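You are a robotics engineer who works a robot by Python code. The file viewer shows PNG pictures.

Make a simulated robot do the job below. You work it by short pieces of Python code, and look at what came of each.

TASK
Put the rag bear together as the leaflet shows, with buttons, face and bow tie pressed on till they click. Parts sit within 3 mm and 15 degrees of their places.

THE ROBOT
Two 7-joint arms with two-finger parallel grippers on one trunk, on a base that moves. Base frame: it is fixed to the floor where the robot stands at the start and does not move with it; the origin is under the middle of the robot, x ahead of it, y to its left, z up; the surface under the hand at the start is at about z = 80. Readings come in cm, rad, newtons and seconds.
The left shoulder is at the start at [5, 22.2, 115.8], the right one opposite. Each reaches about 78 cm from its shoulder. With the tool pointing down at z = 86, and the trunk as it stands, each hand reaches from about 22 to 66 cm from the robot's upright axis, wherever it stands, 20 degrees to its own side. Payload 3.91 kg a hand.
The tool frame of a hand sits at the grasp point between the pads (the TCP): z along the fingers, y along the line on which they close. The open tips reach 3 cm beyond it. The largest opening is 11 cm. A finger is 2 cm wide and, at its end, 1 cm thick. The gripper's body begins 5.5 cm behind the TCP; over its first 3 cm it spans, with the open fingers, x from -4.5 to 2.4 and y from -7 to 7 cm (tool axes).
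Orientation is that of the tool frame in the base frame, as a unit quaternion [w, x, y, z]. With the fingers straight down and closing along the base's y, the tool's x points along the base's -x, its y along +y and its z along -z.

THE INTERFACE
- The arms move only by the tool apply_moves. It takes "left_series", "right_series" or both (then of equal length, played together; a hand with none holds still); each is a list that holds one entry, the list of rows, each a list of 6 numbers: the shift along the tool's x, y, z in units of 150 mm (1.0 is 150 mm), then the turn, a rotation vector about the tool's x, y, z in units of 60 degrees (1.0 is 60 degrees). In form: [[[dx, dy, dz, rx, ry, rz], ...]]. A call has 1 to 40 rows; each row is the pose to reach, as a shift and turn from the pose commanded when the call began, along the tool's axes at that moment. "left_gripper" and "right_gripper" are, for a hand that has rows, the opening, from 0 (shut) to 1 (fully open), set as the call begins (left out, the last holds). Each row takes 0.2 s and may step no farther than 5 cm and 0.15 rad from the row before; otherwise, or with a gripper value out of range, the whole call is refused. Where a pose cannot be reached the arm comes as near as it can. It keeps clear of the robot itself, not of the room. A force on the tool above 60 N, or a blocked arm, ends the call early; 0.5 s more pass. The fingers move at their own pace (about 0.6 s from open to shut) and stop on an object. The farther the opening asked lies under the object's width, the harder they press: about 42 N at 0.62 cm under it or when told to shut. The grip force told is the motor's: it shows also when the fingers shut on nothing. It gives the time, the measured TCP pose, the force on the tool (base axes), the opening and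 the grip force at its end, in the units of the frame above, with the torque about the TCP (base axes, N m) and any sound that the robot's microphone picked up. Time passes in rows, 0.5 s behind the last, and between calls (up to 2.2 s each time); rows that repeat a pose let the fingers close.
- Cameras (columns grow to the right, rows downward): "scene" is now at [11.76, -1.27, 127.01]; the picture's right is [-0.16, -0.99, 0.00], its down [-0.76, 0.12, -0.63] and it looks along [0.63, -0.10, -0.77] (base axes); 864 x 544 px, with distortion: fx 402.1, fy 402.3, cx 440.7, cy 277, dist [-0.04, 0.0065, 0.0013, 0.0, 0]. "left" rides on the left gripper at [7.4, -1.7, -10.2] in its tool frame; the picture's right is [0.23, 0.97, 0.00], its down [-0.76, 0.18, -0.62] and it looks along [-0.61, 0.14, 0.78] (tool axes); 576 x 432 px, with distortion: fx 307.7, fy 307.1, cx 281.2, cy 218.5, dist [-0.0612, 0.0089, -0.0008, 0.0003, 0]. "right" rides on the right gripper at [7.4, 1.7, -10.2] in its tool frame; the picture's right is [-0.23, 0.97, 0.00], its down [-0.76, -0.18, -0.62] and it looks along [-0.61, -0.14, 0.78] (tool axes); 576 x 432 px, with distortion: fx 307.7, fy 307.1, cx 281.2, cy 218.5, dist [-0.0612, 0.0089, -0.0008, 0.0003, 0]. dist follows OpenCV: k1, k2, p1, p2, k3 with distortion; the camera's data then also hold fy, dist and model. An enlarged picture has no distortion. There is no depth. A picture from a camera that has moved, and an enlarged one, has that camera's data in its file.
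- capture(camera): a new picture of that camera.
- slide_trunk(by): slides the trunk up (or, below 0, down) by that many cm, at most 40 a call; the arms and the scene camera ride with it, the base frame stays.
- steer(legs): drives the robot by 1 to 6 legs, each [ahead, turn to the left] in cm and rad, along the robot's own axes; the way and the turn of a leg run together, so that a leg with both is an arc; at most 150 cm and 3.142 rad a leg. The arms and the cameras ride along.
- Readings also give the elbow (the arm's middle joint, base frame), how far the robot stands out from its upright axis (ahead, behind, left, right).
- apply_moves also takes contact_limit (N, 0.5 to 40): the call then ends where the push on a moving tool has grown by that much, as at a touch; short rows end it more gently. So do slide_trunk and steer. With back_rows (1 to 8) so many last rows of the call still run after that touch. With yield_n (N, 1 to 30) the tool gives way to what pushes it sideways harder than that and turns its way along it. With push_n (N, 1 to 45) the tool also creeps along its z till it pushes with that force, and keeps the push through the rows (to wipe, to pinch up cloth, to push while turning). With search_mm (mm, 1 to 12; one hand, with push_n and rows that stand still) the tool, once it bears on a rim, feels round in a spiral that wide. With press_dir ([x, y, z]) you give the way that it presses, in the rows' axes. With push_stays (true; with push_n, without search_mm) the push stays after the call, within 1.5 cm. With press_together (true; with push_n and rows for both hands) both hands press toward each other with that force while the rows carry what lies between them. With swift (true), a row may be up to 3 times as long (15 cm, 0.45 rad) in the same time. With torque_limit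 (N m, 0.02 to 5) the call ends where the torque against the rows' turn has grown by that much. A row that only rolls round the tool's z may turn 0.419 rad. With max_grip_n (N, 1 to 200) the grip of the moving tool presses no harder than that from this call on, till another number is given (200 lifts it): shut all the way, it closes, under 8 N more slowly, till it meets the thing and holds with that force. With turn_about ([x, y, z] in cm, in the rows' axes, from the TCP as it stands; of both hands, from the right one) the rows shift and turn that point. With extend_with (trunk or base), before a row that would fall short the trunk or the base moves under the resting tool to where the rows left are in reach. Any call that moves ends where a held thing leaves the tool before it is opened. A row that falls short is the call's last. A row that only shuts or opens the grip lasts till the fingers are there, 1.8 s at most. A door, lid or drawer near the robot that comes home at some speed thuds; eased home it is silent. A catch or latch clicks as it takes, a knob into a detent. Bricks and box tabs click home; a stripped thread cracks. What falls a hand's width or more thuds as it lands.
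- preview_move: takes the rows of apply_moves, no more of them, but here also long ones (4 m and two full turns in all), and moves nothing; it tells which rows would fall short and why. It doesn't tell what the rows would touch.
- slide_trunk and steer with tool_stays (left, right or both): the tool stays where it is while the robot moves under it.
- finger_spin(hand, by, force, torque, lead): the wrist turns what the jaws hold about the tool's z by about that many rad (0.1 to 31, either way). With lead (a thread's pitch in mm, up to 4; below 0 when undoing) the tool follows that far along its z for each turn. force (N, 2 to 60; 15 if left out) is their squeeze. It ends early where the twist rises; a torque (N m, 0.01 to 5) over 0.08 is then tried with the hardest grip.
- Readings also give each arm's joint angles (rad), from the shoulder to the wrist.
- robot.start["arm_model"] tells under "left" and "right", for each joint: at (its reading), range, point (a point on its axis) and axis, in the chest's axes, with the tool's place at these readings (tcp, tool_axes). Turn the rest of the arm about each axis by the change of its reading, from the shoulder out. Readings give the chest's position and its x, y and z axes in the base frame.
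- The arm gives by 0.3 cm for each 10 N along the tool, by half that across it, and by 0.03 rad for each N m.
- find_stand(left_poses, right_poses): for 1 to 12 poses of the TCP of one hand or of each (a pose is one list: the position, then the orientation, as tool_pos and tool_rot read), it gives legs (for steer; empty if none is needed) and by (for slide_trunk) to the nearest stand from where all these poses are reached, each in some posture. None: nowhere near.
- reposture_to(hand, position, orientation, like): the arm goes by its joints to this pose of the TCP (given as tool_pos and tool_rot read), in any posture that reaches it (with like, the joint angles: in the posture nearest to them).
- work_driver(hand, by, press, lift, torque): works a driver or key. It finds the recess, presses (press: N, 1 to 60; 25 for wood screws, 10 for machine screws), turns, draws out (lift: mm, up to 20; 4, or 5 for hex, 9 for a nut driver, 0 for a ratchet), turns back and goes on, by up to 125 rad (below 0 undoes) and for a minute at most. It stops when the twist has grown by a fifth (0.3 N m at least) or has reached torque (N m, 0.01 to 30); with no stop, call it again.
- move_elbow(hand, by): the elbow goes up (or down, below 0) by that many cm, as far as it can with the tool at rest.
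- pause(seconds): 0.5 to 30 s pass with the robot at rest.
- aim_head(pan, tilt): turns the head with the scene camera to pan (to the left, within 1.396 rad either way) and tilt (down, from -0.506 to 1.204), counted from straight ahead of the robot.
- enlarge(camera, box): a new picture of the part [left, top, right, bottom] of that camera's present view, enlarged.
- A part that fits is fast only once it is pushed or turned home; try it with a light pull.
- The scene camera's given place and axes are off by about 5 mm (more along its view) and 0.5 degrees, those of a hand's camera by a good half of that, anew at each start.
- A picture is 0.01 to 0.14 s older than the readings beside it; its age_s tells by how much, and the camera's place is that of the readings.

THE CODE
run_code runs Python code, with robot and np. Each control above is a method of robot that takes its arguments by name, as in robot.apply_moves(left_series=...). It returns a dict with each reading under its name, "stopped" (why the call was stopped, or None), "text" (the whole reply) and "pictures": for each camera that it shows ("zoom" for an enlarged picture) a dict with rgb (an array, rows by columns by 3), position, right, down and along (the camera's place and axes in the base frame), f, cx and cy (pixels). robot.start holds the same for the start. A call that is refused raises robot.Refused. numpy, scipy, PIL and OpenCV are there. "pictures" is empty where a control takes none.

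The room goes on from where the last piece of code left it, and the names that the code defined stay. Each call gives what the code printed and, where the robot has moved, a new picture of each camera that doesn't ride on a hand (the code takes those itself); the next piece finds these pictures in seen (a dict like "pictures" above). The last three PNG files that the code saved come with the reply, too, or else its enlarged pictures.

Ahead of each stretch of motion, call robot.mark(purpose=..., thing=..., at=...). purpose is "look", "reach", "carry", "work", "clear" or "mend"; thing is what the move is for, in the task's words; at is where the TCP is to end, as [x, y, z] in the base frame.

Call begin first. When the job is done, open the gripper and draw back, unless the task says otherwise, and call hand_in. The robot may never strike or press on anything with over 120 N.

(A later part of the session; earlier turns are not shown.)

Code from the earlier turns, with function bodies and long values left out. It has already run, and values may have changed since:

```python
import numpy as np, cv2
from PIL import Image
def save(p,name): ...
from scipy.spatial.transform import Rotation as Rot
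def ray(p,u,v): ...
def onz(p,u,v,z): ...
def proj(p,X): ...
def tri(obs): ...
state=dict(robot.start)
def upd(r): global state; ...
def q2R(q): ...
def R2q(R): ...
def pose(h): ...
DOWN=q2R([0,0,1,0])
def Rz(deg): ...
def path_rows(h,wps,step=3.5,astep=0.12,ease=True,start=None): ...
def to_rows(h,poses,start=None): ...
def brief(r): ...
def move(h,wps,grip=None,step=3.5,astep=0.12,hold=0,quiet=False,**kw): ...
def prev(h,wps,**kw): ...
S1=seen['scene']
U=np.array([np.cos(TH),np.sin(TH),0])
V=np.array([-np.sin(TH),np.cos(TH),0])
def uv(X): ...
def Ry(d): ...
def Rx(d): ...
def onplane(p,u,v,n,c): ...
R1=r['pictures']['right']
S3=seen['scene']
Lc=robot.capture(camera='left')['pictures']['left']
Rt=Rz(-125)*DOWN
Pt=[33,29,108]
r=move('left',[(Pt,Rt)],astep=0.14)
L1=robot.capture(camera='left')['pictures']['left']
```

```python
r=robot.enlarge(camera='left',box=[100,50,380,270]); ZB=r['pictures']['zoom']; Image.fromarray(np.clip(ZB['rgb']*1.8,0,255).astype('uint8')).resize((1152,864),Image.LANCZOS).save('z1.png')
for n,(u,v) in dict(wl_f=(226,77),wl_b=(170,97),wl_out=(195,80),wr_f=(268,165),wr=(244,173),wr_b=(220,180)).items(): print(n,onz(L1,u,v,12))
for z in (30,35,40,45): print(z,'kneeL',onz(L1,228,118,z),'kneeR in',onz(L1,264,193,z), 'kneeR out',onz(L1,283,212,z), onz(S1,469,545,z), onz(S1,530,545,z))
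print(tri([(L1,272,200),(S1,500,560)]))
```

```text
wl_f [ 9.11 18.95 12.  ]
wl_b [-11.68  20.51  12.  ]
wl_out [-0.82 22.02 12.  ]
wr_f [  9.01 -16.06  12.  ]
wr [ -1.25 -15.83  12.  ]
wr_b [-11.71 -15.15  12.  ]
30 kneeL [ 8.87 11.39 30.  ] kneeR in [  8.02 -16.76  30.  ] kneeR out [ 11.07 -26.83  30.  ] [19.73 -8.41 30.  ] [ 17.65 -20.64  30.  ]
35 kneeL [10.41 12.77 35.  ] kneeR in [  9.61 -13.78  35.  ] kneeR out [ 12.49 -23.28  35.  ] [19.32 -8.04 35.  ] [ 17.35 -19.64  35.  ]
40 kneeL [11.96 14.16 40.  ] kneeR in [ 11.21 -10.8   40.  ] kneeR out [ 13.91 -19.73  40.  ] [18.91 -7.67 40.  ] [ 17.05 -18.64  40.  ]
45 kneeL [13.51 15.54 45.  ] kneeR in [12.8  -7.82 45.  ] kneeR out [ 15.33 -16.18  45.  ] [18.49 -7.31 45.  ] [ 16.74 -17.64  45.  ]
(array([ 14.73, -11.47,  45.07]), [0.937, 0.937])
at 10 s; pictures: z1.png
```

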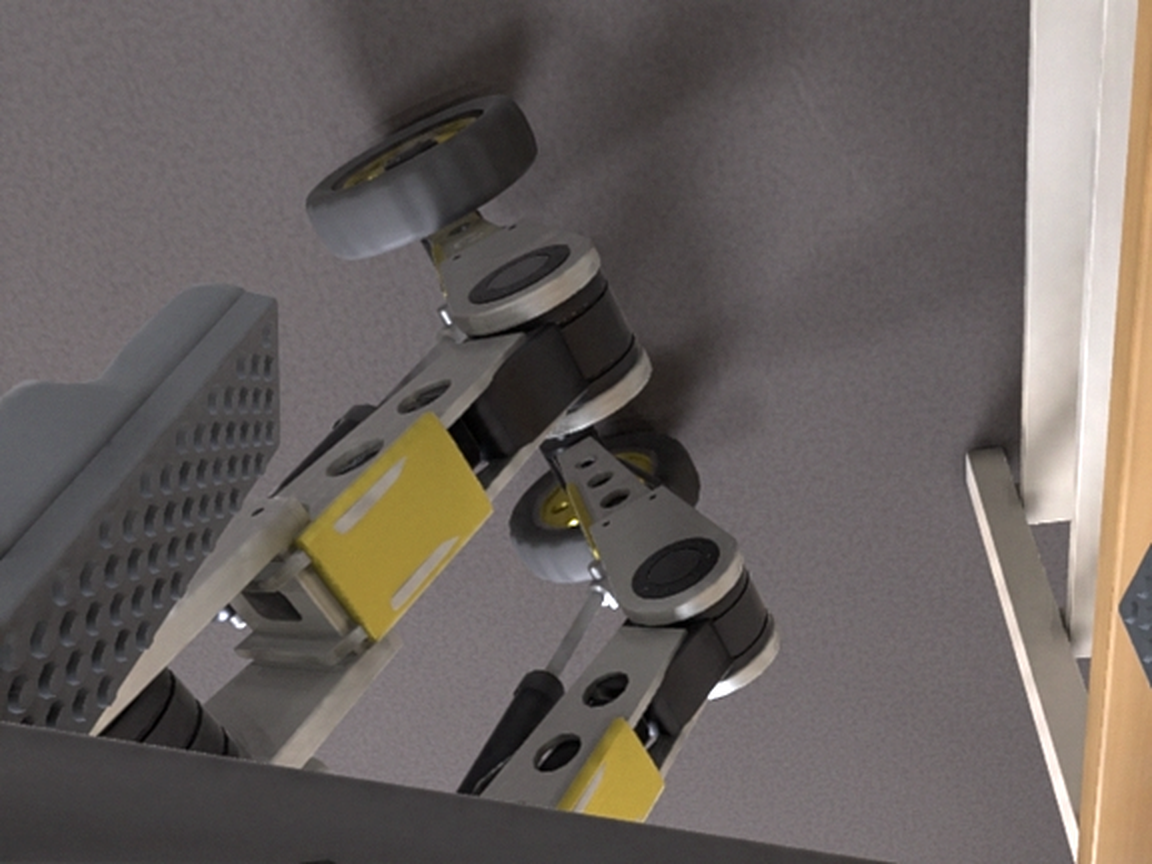

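```python
for n,(u,v) in dict(hipcyl=(170,675),hipcyl2=(240,755),hipcyl3=(95,733),thighTop=(300,505),y1=(305,540),y2=(375,640),kneeL_out=(520,275),kneeR_in=(675,568)).items():
    print(n,[onplane(ZB,u/2,v/2,np.array([1.,0,0]),x) for x in (0,5,10,14)])
AM=robot.start['arm_model']
def fk(h,q):
    m=AM[h]; T=np.eye(4); pts=[]
    for i in range(7):
        p=np.array(m['point'][i]); a=np.array(m['axis'][i]); a/=np.linalg.norm(a)
        pts.append(T[:3,:3]@p+T[:3,3])
        R=Rot.from_rotvec(a*(q[i]-m['at'][i])).as_matrix()
        M=np.eye(4);M[:3,:3]=R;M[:3,3]=p-R@p; T=T@M
    tcp=T[:3,:3]@np.array(m['tcp'])+T[:3,3]
    return tcp,Rot.from_matrix(T[:3,:3]@np.array(m['tool_axes']).T),np.array(pts)
t,R,pts=fk('right',state['right_joint angles']); print(t+state['chest position'],R2q(R),pts+state['chest position'])
# rectify leaflet
P0=np.array([50.6,80.]);P1=np.array([66.5,106.4]); d=(P1-P0)/np.linalg.norm(P1-P0)
print(np.linalg.norm(P1-P0),np.degrees(np.arctan2(d[0],d[1])))
Zs=robot.enlarge(camera='scene',box=[560,0,780,140])['pictures']['zoom']
def rect(p,v0,v1,s0,s1,k=60):
    vv,ss=np.meshgrid(np.arange(v0,v1,-1/k),np.arange(s1,s0,-1/k))
    X=(P0[0]+ss*d[0])[...,None]*U+vv[...,None]*V+(P0[1]+ss*d[1])[...,None]*np.array([0,0,1.])
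    m=proj(p,X.reshape(-1,3)).reshape(*vv.shape,2).astype('float32')
    return cv2.remap(p['rgb'],m[...,0],m[...,1],cv2.INTER_CUBIC)
Image.fromarray(rect(Zs,33,18,-0.5,14.5)).save('z1.png')
```

```text
hipcyl [array([ 0.  , 14.9 , 77.76]), array([ 5.  , 17.79, 83.36]), array([10.  , 20.68, 88.95]), array([14.  , 22.99, 93.43])]
hipcyl2 [array([ 0.  ,  9.8 , 77.87]), array([ 5.  , 13.4 , 83.45]), array([10.  , 16.99, 89.03]), array([14.  , 19.87, 93.49])]
hipcyl3 [array([ 0.  , 16.33, 83.13]), array([ 5.  , 19.02, 87.98]), array([10.  , 21.71, 92.83]), array([14.  , 23.87, 96.71])]
thighTop [array([ 0.  , 13.62, 61.08]), array([ 5.  , 16.69, 68.98]), array([10.  , 19.76, 76.88]), array([14.  , 22.21, 83.2 ])]
y1 [array([ 0.  , 12.28, 62.77]), array([ 5.  , 15.54, 70.44]), array([10.  , 18.79, 78.11]), array([14.  , 21.39, 84.24])]
y2 [array([ 0.  ,  5.05, 63.13]), array([ 5.  ,  9.3 , 70.75]), array([10.  , 13.55, 78.37]), array([14.  , 16.96, 84.46])]
kneeL_out [array([0.  , 5.84, 5.57]), array([ 5.  ,  9.98, 21.15]), array([10.  , 14.12, 36.73]), array([14.  , 17.44, 49.19])]
kneeR_in [array([  0.  , -31.24,   4.95]), array([  5.  , -21.97,  20.61]), array([ 10.  , -12.7 ,  36.28]), array([14.  , -5.28, 48.81])]
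[ 47.98 -13.95 110.94] [0.24005841328620625, -0.3458232721802712, 0.9021398131284531, 0.09445623429715312] [[  4.96 -15.8  115.94]
 [  4.96 -22.24 115.94]
 [ 10.56 -29.04 117.38]
 [ 25.07 -43.62 121.25]
 [ 31.28 -36.89 123.53]
 [ 41.   -20.35 127.41]
 [ 43.02 -18.49 122.64]]
30.81833869630224 31.05940882970998
at 10 s; pictures: z1.png
```

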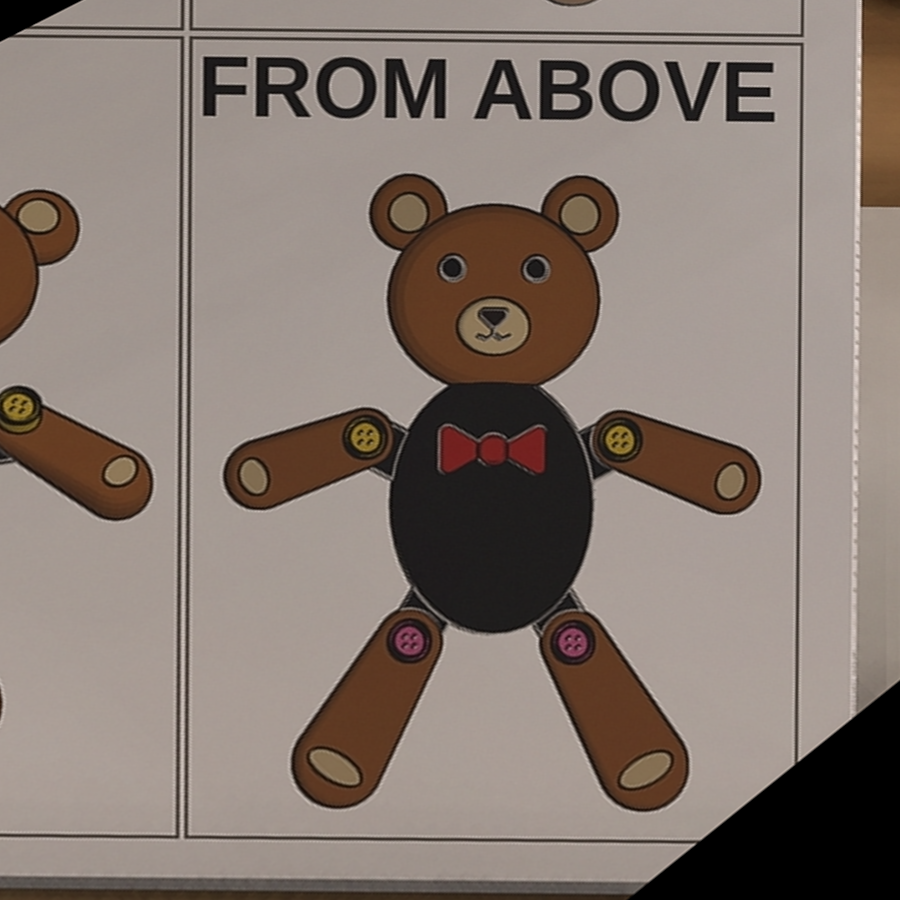

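```python
from scipy.optimize import least_squares
RNG=np.array(AM['right']['range'])
def W(u,v,z): return u*U+v*V+np.array([0,0,z])
def RT(yaw,tilt=0): return Rz(yaw-15)*Ry(-tilt)*DOWN   # yaw in table frame
L1_,L2_=29.8,28.9
_m=AM['right']; _A=[np.array(a)/np.linalg.norm(a) for a in _m['axis']]; _P=[np.array(p) for p in _m['point']]
def rod(a,t):
    K=np.array([[0,-a[2],a[1]],[a[2],0,-a[0]],[-a[1],a[0],0]]); return np.eye(3)+np.sin(t)*K+(1-np.cos(t))*K@K
def fkf(q):
    R=np.eye(3);t=np.zeros(3);pts=[]
    for i in range(7):
        pts.append(R@_P[i]+t); r=rod(_A[i],q[i]-_m['at'][i]); t=t+R@(_P[i]-r@_P[i]); R=R@r
    return R@np.array(_m['tcp'])+t,R@np.array(_m['tool_axes']).T,np.array(pts)
def elbow_at(S,Wr,sw):
    dv=Wr-S;D=np.linalg.norm(dv)
    if D>L1_+L2_-0.05: return None
    n=dv/D; a=(L1_**2-L2_**2+D*D)/(2*D); r=np.sqrt(L1_**2-a*a)
    up=np.array([0,0,1.])-n*n[2]; up/=np.linalg.norm(up); out=np.cross(n,up)
    return S+a*n+r*(np.cos(np.radians(sw))*up+np.sin(np.radians(sw))*out)
def ik(chest,hd,P,R,sw,q0=None):
    Rb=Rz(hd).inv(); p=Rb.apply(P-chest); Rm=(Rb*R).as_matrix()
    E=elbow_at(np.array([5,-22.22,0]),p-19*Rm[:,2],sw)
    if E is None: return None
    best=None
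    for q in ([q0] if q0 is not None else [[2,0.9,-1.5,1.5,-1.3,1.5,-1.5],[1,1.6,-.5,1.2,-1.,1.2,1],[2.5,2.0,-2,1.2,-0.5,1.,0],[0,2.0,0,1.2,-0.5,1.,0]]):
        def f(q):
            t,Rr,pts=fkf(q); return np.r_[t-p,10*(Rr-Rm).ravel(),0.3*(pts[3]-E)]
        s=least_squares(f,np.clip(q,RNG[:,0]+.01,RNG[:,1]-.01),bounds=(RNG[:,0],RNG[:,1]),max_nfev=40)
        if best is None or s.cost<best.cost-1e-3: best=s
        if best.cost<0.05: break
    return best.x,best.cost
def stand(ua,va,z): return W(ua,va,z)
tests=dict(legA=(52.5,13.5,83.5,-180),legB=(82,21,83.5,-200),hipL=(51,-6,84,-210),hipR=(51,-18,84,-150),shL=(65,-2,84,-250),shR=(65,-23,84,-110),muz=(43.5,11,83.5,-90),pink2=(88.5,-13,83.3,-20),eye1=(89,1,83.3,-15),face=(75,-12,89,-15),btnhip=(53,-17,86,-20))
for va in (-10,):
  for n,(u,v,z,y) in tests.items():
    for sw in (30,70):
        o=ik(stand(12,va,116),75,W(u,v,z),RT(y),sw)
        print(va,n,sw,None if o is None else (o[0],round(o[1],2)))
```

```text
-10 legA 30 (array([-0.46,  2.12, -0.51,  2.23, -1.8 ,  0.47,  2.36]), np.float64(0.0))
-10 legA 70 (array([ 1.29,  1.77, -1.88,  2.23, -1.91,  1.09,  2.11]), np.float64(0.0))
-10 legB 30 (array([ 1.68,  1.29, -2.57,  0.71, -0.81,  1.07,  1.12]), np.float64(0.11))
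-10 legB 70 (array([ 0.96,  1.38, -1.38,  0.74, -1.33,  1.22,  1.22]), np.float64(0.0))
-10 hipL 30 (array([ 0.87,  2.31, -2.12,  2.51, -2.31,  0.58,  2.54]), np.float64(0.1))
-10 hipL 70 (array([ 1.42,  2.57, -2.27,  2.51, -2.16,  1.07,  2.16]), np.float64(1.56))
-10 hipR 30 (array([ 0.88,  2.57, -2.52,  2.4 , -2.56,  0.32,  1.3 ]), np.float64(3.62))
-10 hipR 70 (array([ 0.99,  2.57, -2.53,  2.41, -2.54,  0.49,  1.27]), np.float64(28.89))
-10 shL 30 (array([ 0.64,  2.19, -1.76,  2.06, -1.45,  0.48,  2.53]), np.float64(0.0))
-10 shL 70 (array([ 1.49,  2.39, -2.04,  2.06, -1.78,  1.09,  2.5 ]), np.float64(0.0))
-10 shR 30 (array([ 0.99,  2.57, -2.34,  1.86, -1.07,  0.47, -0.88]), np.float64(0.21))
-10 shR 70 (array([ 1.11,  2.57, -2.31,  1.78, -1.16,  0.65, -0.83]), np.float64(11.74))
-10 muz 30 (array([-0.78,  2.23, -0.21,  2.48, -2.3 ,  0.57,  1.54]), np.float64(0.0))
-10 muz 70 (array([ 0.49,  1.62, -1.2 ,  2.48, -2.14,  1.12,  1.  ]), np.float64(0.0))
-10 pink2 30 (array([ 1.42,  1.89, -2.49,  0.68, -0.6 ,  1.03, -2.74]), np.float64(0.0))
-10 pink2 70 (array([ 1.84,  2.05, -2.21,  0.68, -1.32,  1.22, -2.59]), np.float64(0.0))
-10 eye1 30 (array([ 0.95,  1.63, -2.02,  0.65, -0.6 ,  1.05, -2.58]), np.float64(0.0))
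-10 eye1 70 (array([ 2.15,  1.8 , -2.55,  0.65, -1.32,  1.23, -2.44]), np.float64(0.0))
-10 face 30 (array([ 0.79,  2.34, -1.92,  1.68, -0.87,  0.7 , -2.42]), np.float64(0.0))
-10 face 70 (array([ 1.43,  2.51, -1.86,  1.68, -1.49,  1.18, -2.18]), np.float64(0.0))
-10 btnhip 30 (array([ 0.77,  2.57, -2.38,  2.4 , -2.24,  0.27, -1.2 ]), np.float64(3.21))
-10 btnhip 70 (array([ 0.93,  2.57, -2.37,  2.4 , -2.21,  0.52, -1.22]), np.float64(26.88))
at 10 s; pictures: none, as the robot has not moved
```

```python
print(proj(L1,[[0,15,78],[0,20,78],[0,24,78],[6,20,78],[0,20,72],[-20,15,90],[0,20,84]]))
r=robot.enlarge(camera='left',box=[0,140,200,280]); ZB2=r['pictures']['zoom']; Image.fromarray(np.clip(ZB2['rgb']*2.0,0,255).astype('uint8')).resize((1152,864),Image.LANCZOS).save('z1.png')
```

```text
[[132.36 220.57]
 [112.85 198.36]
 [ 95.8  178.8 ]
 [142.3  186.76]
 [127.39 179.04]
 [  9.01 301.77]
 [ 95.51 221.62]]
at 10 s; pictures: z1.png
```

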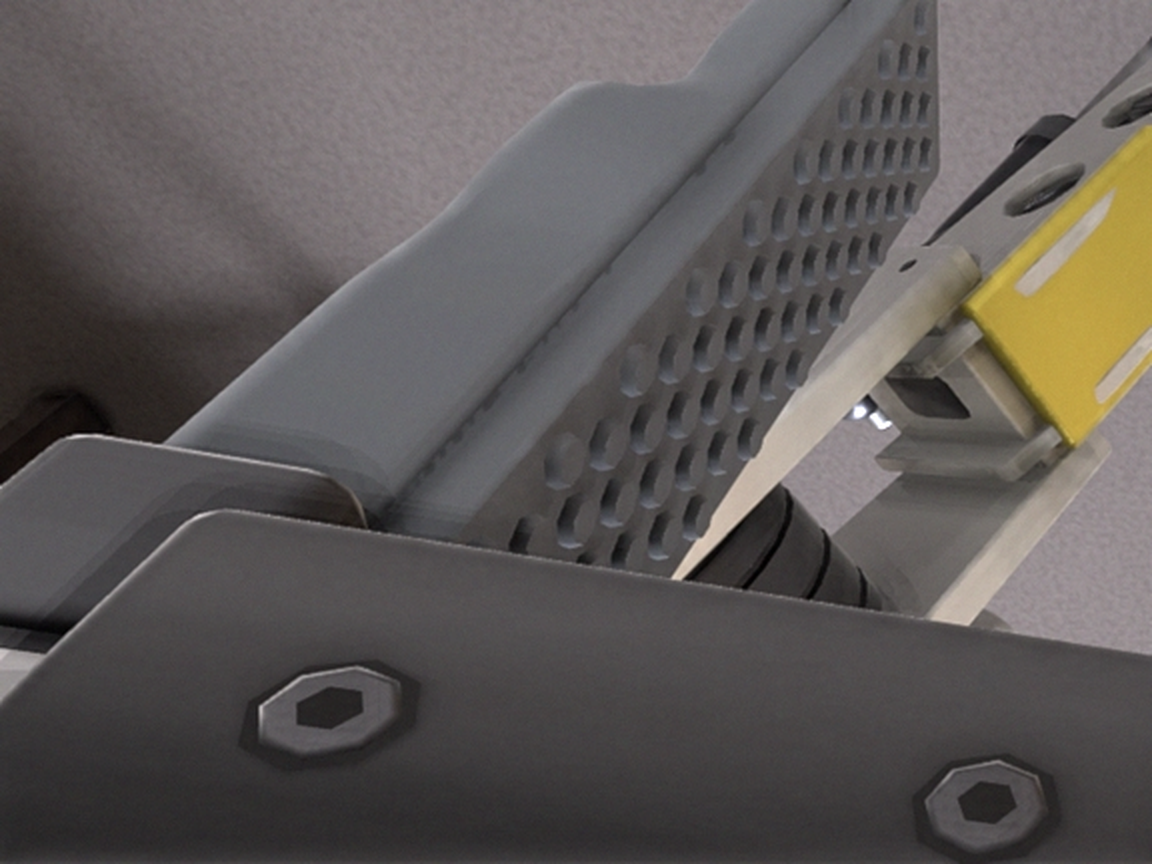

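```python
print('brown',uv(onz(L1,12,210,0)),uv(onz(L1,12,210,20)))
print('leg foot',uv(onz(L1,345,164,0)))
# shelf front edges: lines along V; intersect in the u-z plane from two cameras
def uzline(p,u,v):
    o,d=ray(p,u,v); return np.array([o@U,o[2]]),np.array([d@U,d[2]])
def cross2(a,b):
    t=np.linalg.solve(np.c_[a[1],-b[1]],b[0]-a[0]); return a[0]+t[0]*a[1]
print('low shelf',cross2(uzline(L1,355,100),uzline(S1,350,433)),'mid',cross2(uzline(L1,370,100),uzline(S1,350,403)))
for n,(u,v,z,y) in tests.items():
    for sw in (40,70):
        o=ik(stand(14,4,116),35,W(u,v,z),RT(y),sw)
        print(n,sw,None if o is None else (o[0],round(o[1],2)))
```

```text
brown [-121.78  -28.92    0.  ] [-96.84 -16.59  20.  ]
leg foot [ 44.5  -22.91   0.  ]
low shelf [45.   16.56] mid [44.14 40.65]
legA 40 (array([-1.07,  2.5 ,  0.36,  2.2 , -1.76,  0.63,  2.27]), np.float64(0.0))
legA 70 (array([ 1.67,  1.01, -2.23,  2.2 , -1.88,  1.08,  2.12]), np.float64(0.0))
legB 40 (array([ 1.58,  0.56, -2.47,  0.66, -0.79,  1.08,  1.11]), np.float64(0.0))
legB 70 (array([ 1.42,  0.65, -1.88,  0.66, -1.32,  1.23,  1.2 ]), np.float64(0.0))
hipL 40 (array([-0.05,  1.94, -0.93,  2.51, -2.21,  0.71,  2.45]), np.float64(0.11))
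hipL 70 (array([ 1.45,  1.93, -2.17,  2.51, -2.14,  1.13,  2.09]), np.float64(0.11))
hipR 40 (array([ 0.93,  2.28, -2.  ,  2.43, -2.09,  0.67,  0.65]), np.float64(0.0))
hipR 70 (array([ 1.5 ,  2.53, -2.18,  2.43, -2.06,  1.11,  0.34]), np.float64(0.0))
shL 40 (array([-0.46,  2.02, -0.36,  2.06, -1.55,  0.63,  2.59]), np.float64(0.0))
shL 70 (array([ 0.91,  1.67, -1.43,  2.06, -1.77,  1.09,  2.54]), np.float64(0.0))
shR 40 (array([ 0.76,  2.1 , -1.7 ,  1.9 , -1.38,  0.66, -0.67]), np.float64(0.0))
shR 70 (array([ 1.49,  2.22, -2.  ,  1.9 , -1.69,  1.09, -0.65]), np.float64(0.0))
muz 40 (array([-1.15,  2.57,  0.44,  2.45, -2.1 ,  0.72,  1.2 ]), np.float64(0.98))
muz 70 (array([ 1.64,  0.84, -2.31,  2.44, -2.1 ,  1.11,  1.  ]), np.float64(0.0))
pink2 40 (array([ 1.64,  1.21, -2.53,  0.7 , -0.8 ,  1.06, -2.65]), np.float64(0.0))
pink2 70 (array([ 1.13,  1.29, -1.55,  0.7 , -1.33,  1.22, -2.55]), np.float64(0.0))
eye1 40 (array([ 1.56,  0.93, -2.46,  0.63, -0.78,  1.09, -2.52]), np.float64(0.0))
eye1 70 (array([ 1.32,  1.02, -1.76,  0.63, -1.31,  1.23, -2.43]), np.float64(0.0))
face 40 (array([-0.03,  2.01, -0.77,  1.69, -1.07,  0.8 , -2.27]), np.float64(0.0))
face 70 (array([ 1.05,  1.81, -1.44,  1.69, -1.49,  1.18, -2.14]), np.float64(0.0))
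btnhip 40 (array([ 0.79,  2.28, -1.8 ,  2.43, -1.94,  0.66, -1.65]), np.float64(0.0))
btnhip 70 (array([ 1.43,  2.45, -2.05,  2.43, -1.95,  1.12, -1.88]), np.float64(0.0))
at 10 s; pictures: none, as the robot has not moved
```

```python
robot.mark(purpose='reach',thing='first leg',at=[54,0,95])
r=upd(robot.slide_trunk(by=6)); print(r['stopped'],r['chest position'],r['right_tool_pos'])
r=upd(robot.steer(legs=[[15.2,0],[0,0.61]])); print(r['text'])
r=upd(robot.aim_head(pan=-0.75,tilt=0.75))
def base_uv():
    x,y,h=state['robot x, y, heading']; return uv(np.array([x,y,0.]))[:2],np.degrees(h)+15
print(base_uv())
```

```text
None [0.05, 0.18, 121.91] [48.13, -13.87, 117.05]
time_s: 14.3
left_tool_pos: [26.01, 42.53, 114.16]
left_tool_rot: [0.0, 0.711, 0.704, 0.0]
left_ft_force: [0.2, 0.7, -0.4]
left_moment: [-0.01, 0.03, 0.01]
left_grip_width: 10.98
left_finger_force: 0.1
left_joint angles: [1.803, 1.265, -1.405, 2.164, 1.852, -1.848, -1.237]
left_elbow: [-0.77, 50.09, 124.43]
right_tool_pos: [62.47, 15.69, 116.99]
right_tool_rot: [0.205, -0.597, 0.758, 0.161]
right_ft_force: [0.4, 0.0, 0.3]
right_moment: [0.01, 0.0, 0.03]
right_grip_width: 11.0
right_finger_force: 0.0
right_joint angles: [1.824, 0.866, -1.497, 1.878, -1.489, 1.271, -2.826]
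right_elbow: [60.41, -21.77, 127.16]
trunk travel left (down, up): [-46.1, 2.2]
robot x, y, heading: [15.09, 0.0, 0.601]
stands out: [54.1, 29.3, 56.4, 49.9]
chest position: [14.97, 0.09, 121.92]
chest axes: [[0.8255, 0.5645, 0.0], [-0.5645, 0.8255, 0.0001], [0.0001, -0.0001, 1.0]]
head pan, tilt: [0.7, 1.201]
(array([14.58,  3.91]), np.float64(49.434763487362474))
at 16 s; pictures: scene
```

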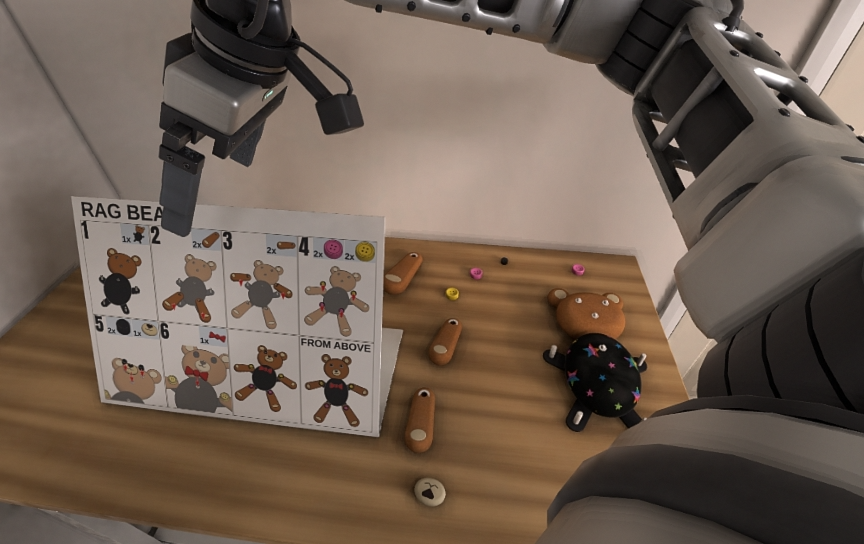

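```python
S4=seen['scene']
R2=robot.capture(camera='right')['pictures']['right']; save(R2,'r.png')
Z4a=robot.enlarge(camera='scene',box=[500,275,700,440])['pictures']['zoom']; save(Z4a,'z1.png')
Z4b=robot.enlarge(camera='scene',box=[320,305,540,465])['pictures']['zoom']; save(Z4b,'z2.png')
```

```text
at 16 s; pictures: r.png, z1.png, z2.png
```

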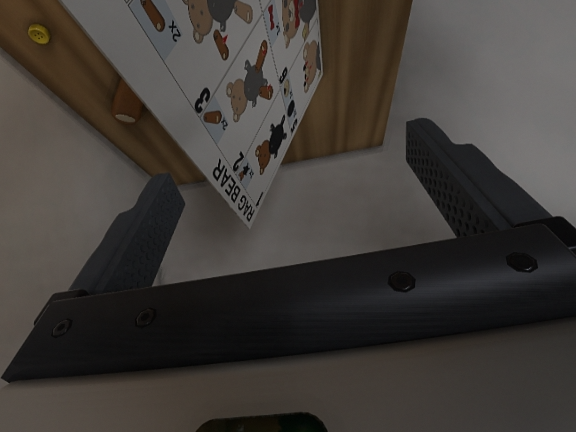

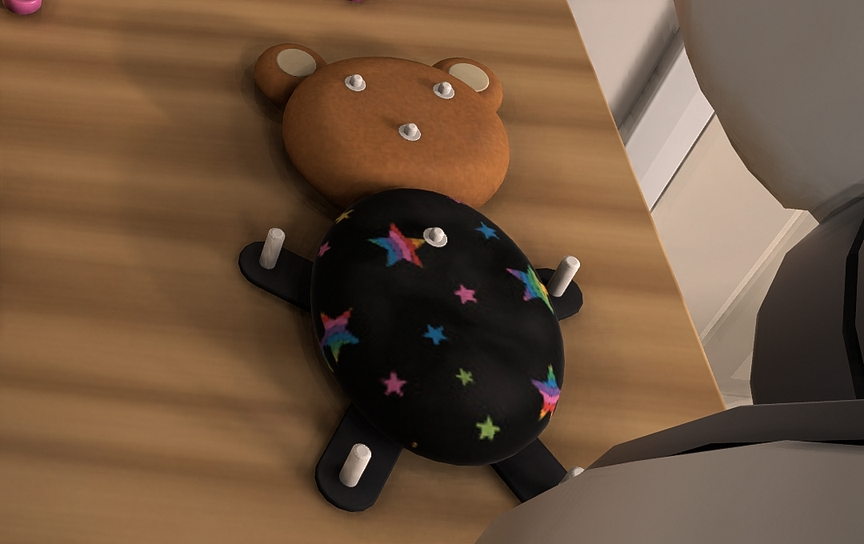

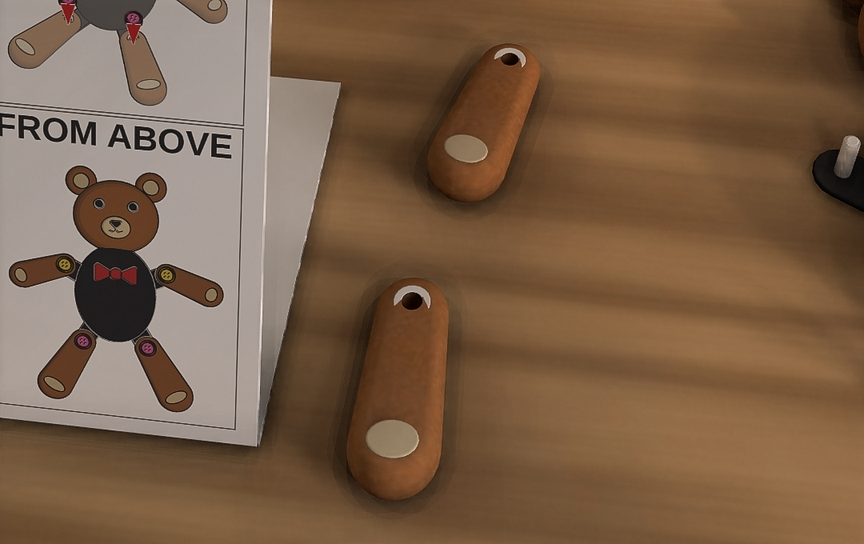

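```python
def topview(p,uc,vc,z,half=7,k=50):
    uu,vv=np.meshgrid(np.arange(uc+half,uc-half,-1/k),np.arange(vc+half,vc-half,-1/k),indexing='ij')
    X=uu[...,None]*U+vv[...,None]*V+np.array([0,0,z])
    m=proj(p,X.reshape(-1,3)).reshape(*vv.shape,2).astype('float32')
    return cv2.remap(p['rgb'],m[...,0],m[...,1],cv2.INTER_CUBIC)
Z4c=robot.enlarge(camera='scene',box=[360,235,480,315])['pictures']['zoom']
ZR2=robot.enlarge(camera='right',box=[10,10,190,145])['pictures']['zoom']; Image.fromarray(np.clip(ZR2['rgb']*1.6,0,255).astype('uint8')).resize((1152,864),Image.LANCZOS).save('z2.png')
Image.fromarray(np.hstack([topview(Z4b,52.5,13,82,7,35),topview(Z4b,67,11,82,7,35),topview(Z4c,82,21,82,7,35)])).save('z1.png')
print('legX pad',uv(onz(R2,124,118,82.5)),uv(onz(R2,125,85,81.5)),'yel2',uv(onz(R2,38,34,80.6)),tri([(R2,38,34),(R1,279,189)]))
print('leaf top L',uv(tri([(R2,249,229),(S4,72,196),(S1,46,34)])[0]),'top R',uv(tri([(S4,383,216),(S1,349,43),(R1,304,252)])[0]))
```

```text
legX pad [85.47 57.98 82.5 ] [81.45 52.28 81.5 ] yel2 [87.52 41.61 80.6 ] (array([95.27, 17.57, 80.58]), [0.059, 0.059])
leaf top L [ 64.94  61.2  106.82] top R [ 65.03  19.1  106.45]
at 16 s; pictures: z2.png, z1.png
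```

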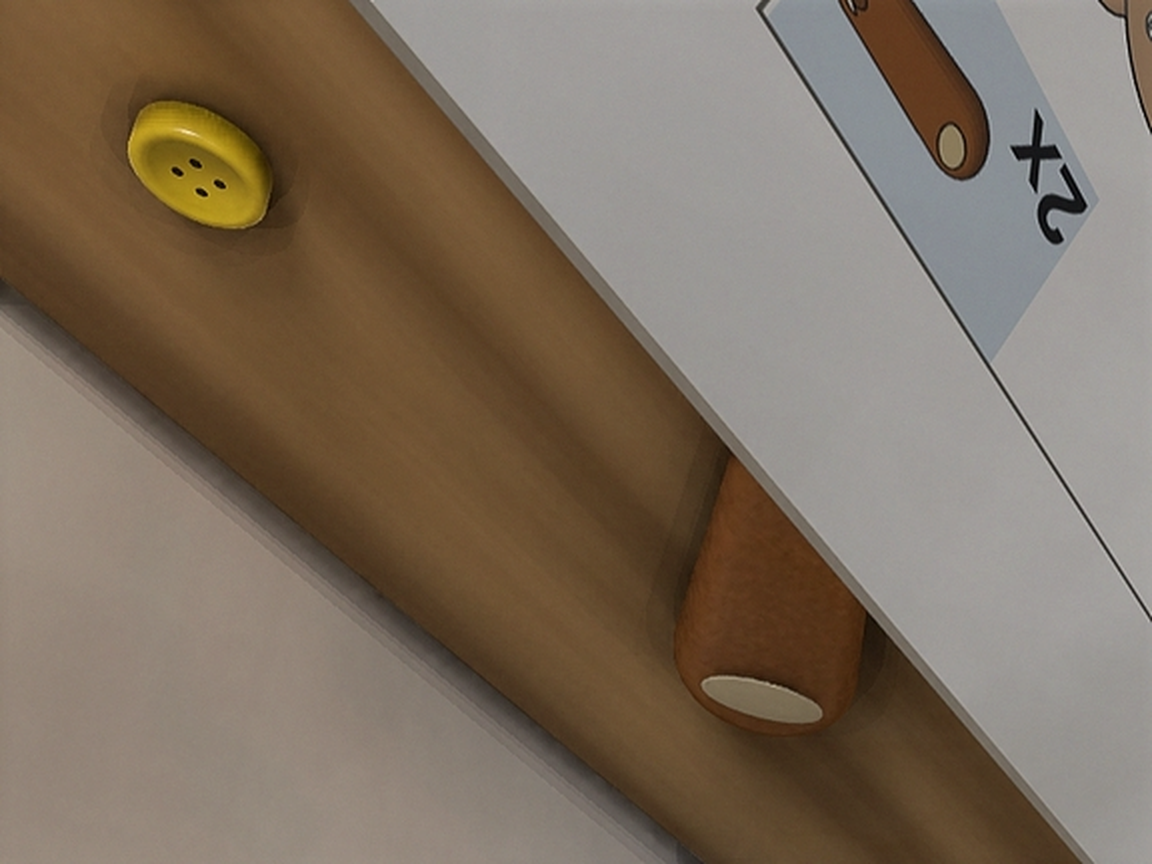

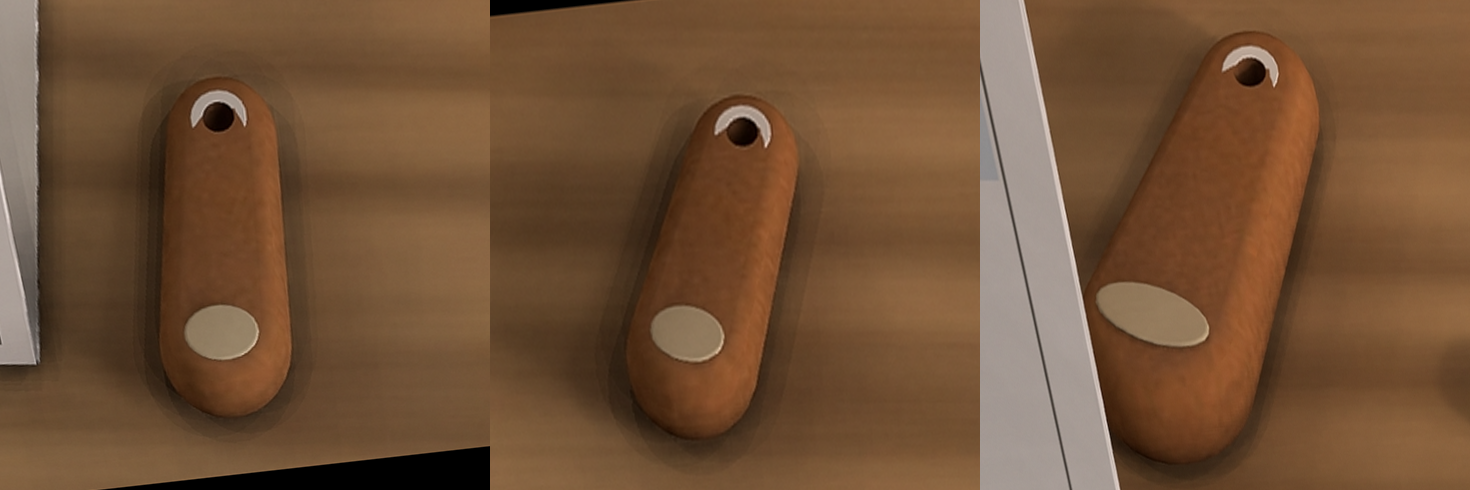

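```python
L2=robot.capture(camera='left')['pictures']['left']; Image.fromarray(np.clip(L2['rgb']*1.6,0,255).astype('uint8')).resize((1152,864),Image.LANCZOS).save('z1.png')
def tv(px,py,uc,vc,half=7,k=35): return np.array([uc+half-py/k, vc+half-px/k])
print('armA hole',tv(218,116,52.5,13),'pad',tv(222,332,52.5,13))
print('armB hole',tv(742-490,131,67,11),'pad',tv(688-490,333,67,11))
print('legB hole',tv(1250-980,72,82,21),'pad',tv(1153-980,314,82,21))
def ptab(h):
    p,R=pose(h); z=R.apply([0,0,1]); x=R.apply([-1,0,0]); y=R.apply([0,1,0])
    return uv(p), round(np.degrees(np.arctan2(y@V,y@U))-90,1), round(np.degrees(np.arccos(-z[2])),1)
print(ptab('right'))
wps=[(W(62,20,116),RT(20,15)),(W(70,12,112),RT(-70,0)),(W(78,16,104),RT(-150,0)),(W(81.5,22,94),RT(-200,0))]
print(len(path_rows('right',wps,astep=0.145)))
r=prev('right',wps,astep=0.145)
r=prev('right',wps+[(W(81.5,22,83.6),RT(-200,0))],astep=0.2,step=5)
```

```text
armA hole [56.19 13.77] pad [50.01 13.66]
armB hole [70.26 10.8 ] pad [64.49 12.34]
legB hole [86.94 20.29] pad [80.03 23.06]
(array([ 56.25,  31.36, 116.99]), np.float64(-268.6), np.float64(30.2))
37
right hand would fall short: row 23 (row 23: joint 7 at its end (1 is at the shoulder); short by 0.7 cm and 3.491 rad; another posture of the arm reaches the last pose; with extend_with the robot looks for a place from which the rows are in reach)
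right hand would fall short: row 17 (row 17: joint 7 at its end (1 is at the shoulder); short by 1.0 cm and 3.508 rad; another posture of the arm reaches the last pose; with extend_with the robot looks for a place from which the rows are in reach)
at 16 s; pictures: scene, z1.png
```

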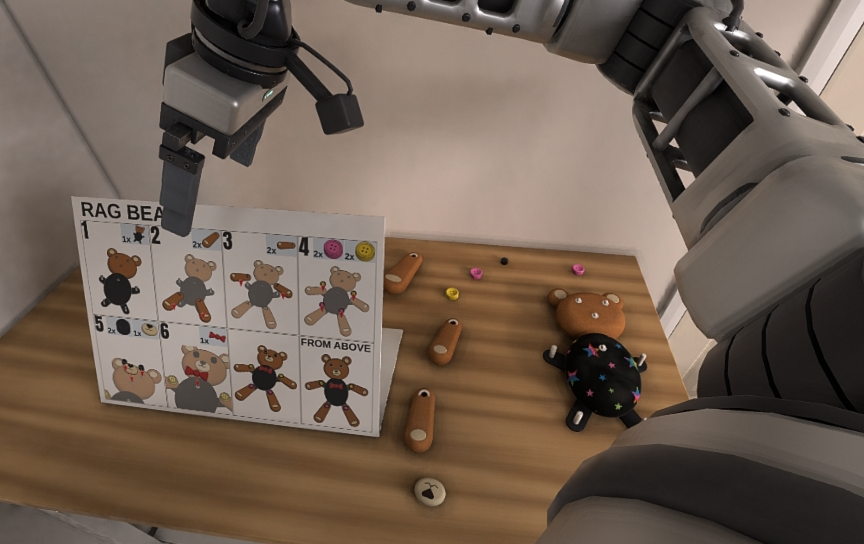

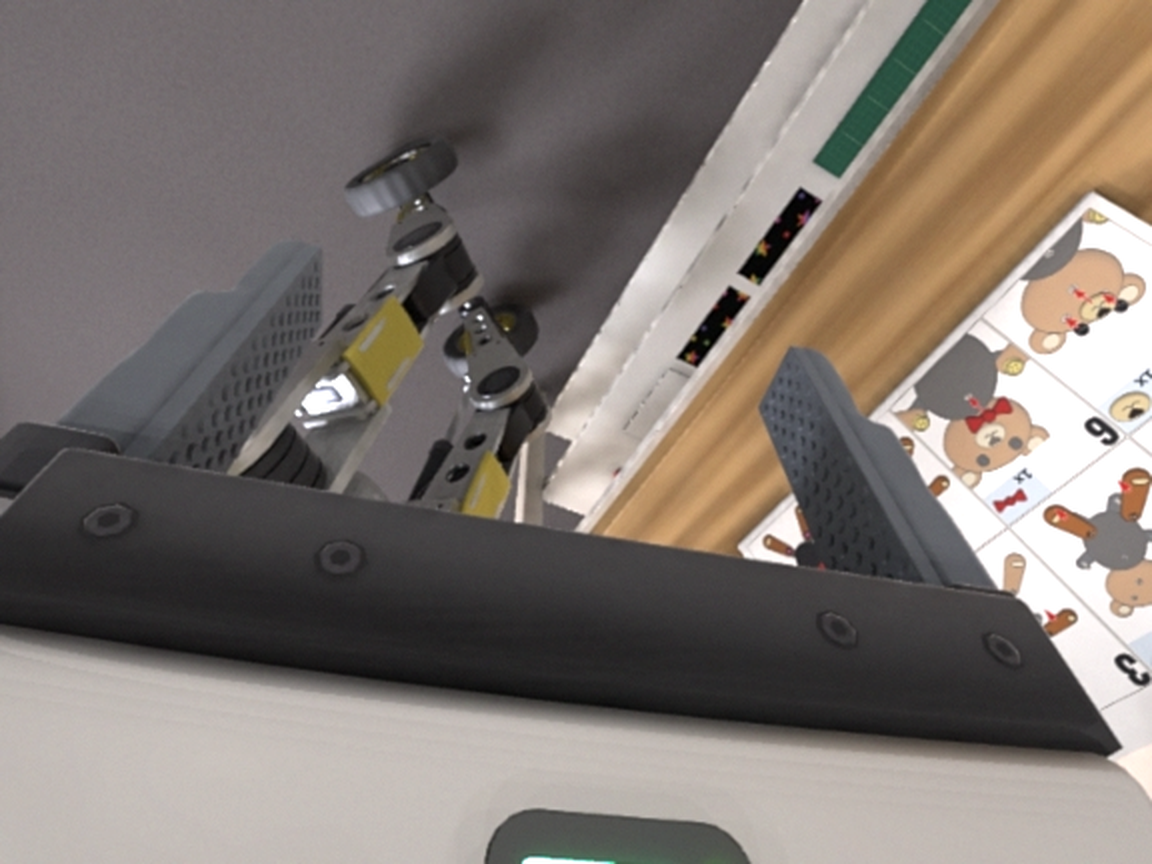

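```python
def to_rows(h,poses,start=None):
    p0,R0_=pose(h) if start is None else start
    rows=[];last=np.zeros(3)
    for p,R in poses:
        rv=(R0_.inv()*R).as_rotvec(); a=np.linalg.norm(rv)
        if a>1e-6:
            alt=rv*(a-2*np.pi)/a
            if np.linalg.norm(alt-last)<np.linalg.norm(rv-last): rv=alt
        last=rv
        rows.append([float(x) for x in np.r_[R0_.inv().apply(p-p0)/15.,rv/(np.pi/3)]])
    return rows
hd=state['robot x, y, heading'][2]; ax=np.array([*state['robot x, y, heading'][:2],0]); fw=np.array([np.cos(hd),np.sin(hd),0]); lf=np.array([-np.sin(hd),np.cos(hd),0])
for (u,v,y) in [(418/2,236/2,16.5),(500/2,381/2,-7.5)]:
    X=onplane(L2,u,v,lf,ax@lf+y); print((X-ax)@fw,X[2])
wps=[(W(62,20,116),RT(20,15)),(W(70,12,112),RT(-70,0)),(W(78,16,104),RT(-150,0)),(W(81.5,22,94),RT(-200,0))]
r=prev('right',wps,astep=0.145)
r=prev('right',wps+[(W(81.5,22,83.6),RT(-200,0))],astep=0.2,step=5)
```

```text
8.174282157594305 47.56466469785248
8.35779216685258 47.50514858635755
every row is in reach
every row is in reach
at 16 s; pictures: scene
```

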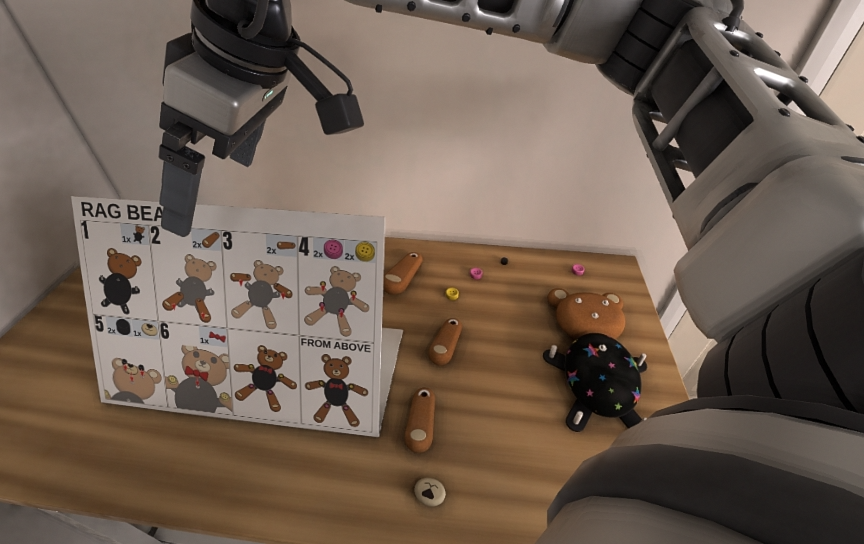

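```python
from scipy.interpolate import PchipInterpolator
cur=dict(yaw=91.4,tilt=30.0)   # unwrapped yaw and tilt of the right hand (table frame)
def now5():
    p,R=pose('right'); return np.r_[uv(p),cur['yaw'],cur['tilt']]
def spline(wps,step=3.6,astep=0.14,start=None):
    A=np.array([now5() if start is None else start]+[list(w) for w in wps],float)
    d=np.diff(A,axis=0); seg=np.maximum(np.linalg.norm(d[:,:3],axis=1)/step,np.radians(np.hypot(d[:,3],d[:,4]))/astep)+1e-6
    s=np.r_[0,np.cumsum(seg)]; f=PchipInterpolator(s,A) if len(A)>2 else (lambda t: A[0]+np.outer(t,A[1]-A[0])/s[-1])
    t=np.linspace(0,s[-1],600); B=f(t); db=np.diff(B,axis=0)
    c=np.r_[0,np.cumsum(np.maximum(np.linalg.norm(db[:,:3],axis=1)/step,np.radians(np.hypot(db[:,3],db[:,4]))/astep)+1e-9)]
    n=int(np.ceil(c[-1])); 
    ks=np.arange(1,n+1)/n*c[-1] if n<4 else np.r_[0.5,np.arange(1,n)+0.4,n+0.0-0.0][:n].astype(float)
    if n>=4: ks=np.r_[0.5*c[-1]/n,(np.arange(1,n)+0.5)*c[-1]/n,c[-1]]
    return [np.array([np.interp(k,c,B[:,j]) for j in range(5)]) for k in ks]
def P5(a): return (W(a[0],a[1],a[2]),RT(a[3],a[4]))
def go(wps,grip=None,step=3.6,astep=0.14,hold=0,dry=False,**kw):
    A=spline(wps,step,astep); A+= [A[-1]]*hold
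    rows=to_rows('right',[P5(a) for a in A])
    if dry:
        print(len(rows),robot.preview_move(right_series=[rows])['text']); return
    a=dict(right_series=[rows])
    if grip is not None: a['right_gripper']=grip
    r=upd(robot.apply_moves(**a,**kw)); cur['yaw'],cur['tilt']=A[-1][3],A[-1][4]
    rep(r); return r
def rep(r):
    p,y,t=ptab('right')
    extra=[l for l in r['text'].split('\n') if not any(l.startswith(x) for x in('time_s','left_','right_','trunk travel','robot x','stands out','chest','head pan'))]
    print('t',r['time_s'],'stopped',r['stopped'],'tcp',p,'yaw',y,'tilt',t,'F',uv(np.array(r['right_ft_force'])),'M',r['right_moment'],'w',r['right_grip_width'],'gf',r['right_finger_force'])
    print('   elbow',uv(np.array(r['right_elbow'])),'chest',uv(np.array(r['chest position'])),'q',r['right_joint angles'],extra)
def cap(name='r.png',gain=1.0):
    p=robot.capture(camera='right')['pictures']['right']; p['tool']=pose('right')
    if name: Image.fromarray(np.clip(p['rgb']*gain,0,255).astype('uint8')).resize((1152,864),Image.LANCZOS).save(name)
    return p
def zoom(box,name=None,gain=1.0):
    p=robot.enlarge(camera='right',box=[int(round(b)) for b in box])['pictures']['zoom']; p['tool']=pose('right')
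    if name: Image.fromarray(np.clip(p['rgb']*gain,0,255).astype('uint8')).resize((1152,864),Image.LANCZOS).save(name)
    return p
robot.mark(purpose='reach',thing='first leg',at=list(W(82,22,83.6)))
wps=[(60,19,116,15,14),(70,10,108,-90,0)]
go(wps,dry=True)
r=go(wps,grip=0.62)
C1=cap()
```

```text
24 every row is in reach
t 21.5 stopped None tcp [ 70.1    9.83 108.04] yaw -90.3 tilt 0.4 F [-0.21 -0.78 -0.2 ] M [0.03, 0.0, 0.02] w 6.79 gf 0.1
   elbow [ 62.26 -17.81 124.59] chest [ 14.42   3.96 121.89] q [1.868, 1.293, -1.752, 1.794, -1.464, 1.66, -0.208] ["right joints allow a turn about the tool's z of: [3.142, -2.793]"]
at 21 s; pictures: scene, r.png
```

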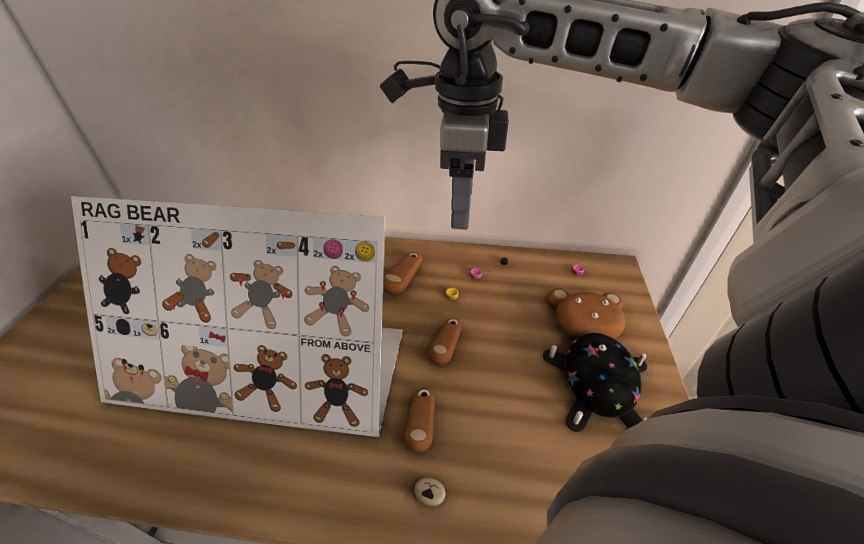

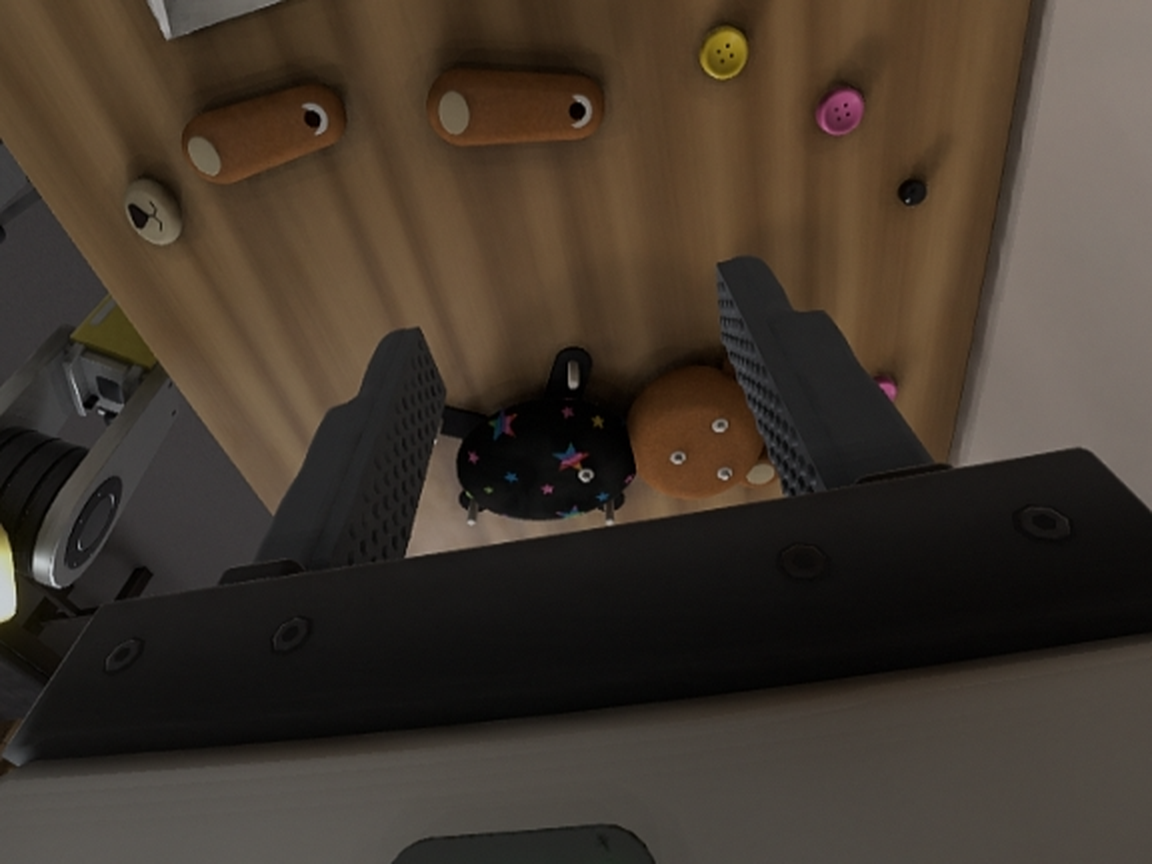

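```python
def zat(X,half=48,p=None):
    p=p or robot.capture(camera='right')['pictures']['right']
    c=proj(p,X)[0]; x0=np.clip(c[0]-half,0,576-2*half); y0=np.clip(c[1]-half*.75,0,432-1.5*half)
    return zoom([x0,y0,x0+2*half,y0+1.5*half])
def zpx(c,half=48):
    x0=np.clip(c[0]-half,0,576-2*half); y0=np.clip(c[1]-half*.75,0,432-1.5*half)
    return zoom([x0,y0,x0+2*half,y0+1.5*half])
def mont(ps,name,cols=3,gain=1.3):
    ims=[np.clip((p['rgb'] if isinstance(p,dict) else p)*gain,0,255).astype('uint8') for p in ps]
    while len(ims)%cols: ims.append(np.zeros_like(ims[0]))
    Image.fromarray(np.vstack([np.hstack(ims[i:i+cols]) for i in range(0,len(ims),cols)])).save(name)
ZC1=[zpx(c) for c in [(150,62),(275,55),(392,42),(345,220),(275,210),(270,250)]]
mont(ZC1,'z1.png')
X=onplane(C1,92/2,520/2,fw,ax@fw-1); print('hip',(X-ax)@lf,X[2],uv(X))
go([(76,15,103,-150,0),(81.7,22.3,93,-201,0)],dry=True)
r=go([(76,15,103,-150,0),(81.7,22.3,93,-201,0)])
C2=cap()
```

```text
hip -17.191333628944506 85.58975244013283 [26.99 -8.03 85.59]
15 every row is in reach
t 24.8 stopped None tcp [81.55 22.29 93.03] yaw -200.7 tilt 0.3 F [-0.33 -0.3   0.5 ] M [-0.01, -0.03, 0.0] w 6.79 gf 0.1
   elbow [ 63.4    1.01 119.3 ] chest [ 14.36   3.84 121.7 ] q [1.487, 0.654, -1.836, 0.733, -1.374, 1.307, 1.288] ["right joints allow a turn about the tool's z of: [1.745, -4.189]"]
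at 25 s; pictures: scene, z1.png, r.png
```

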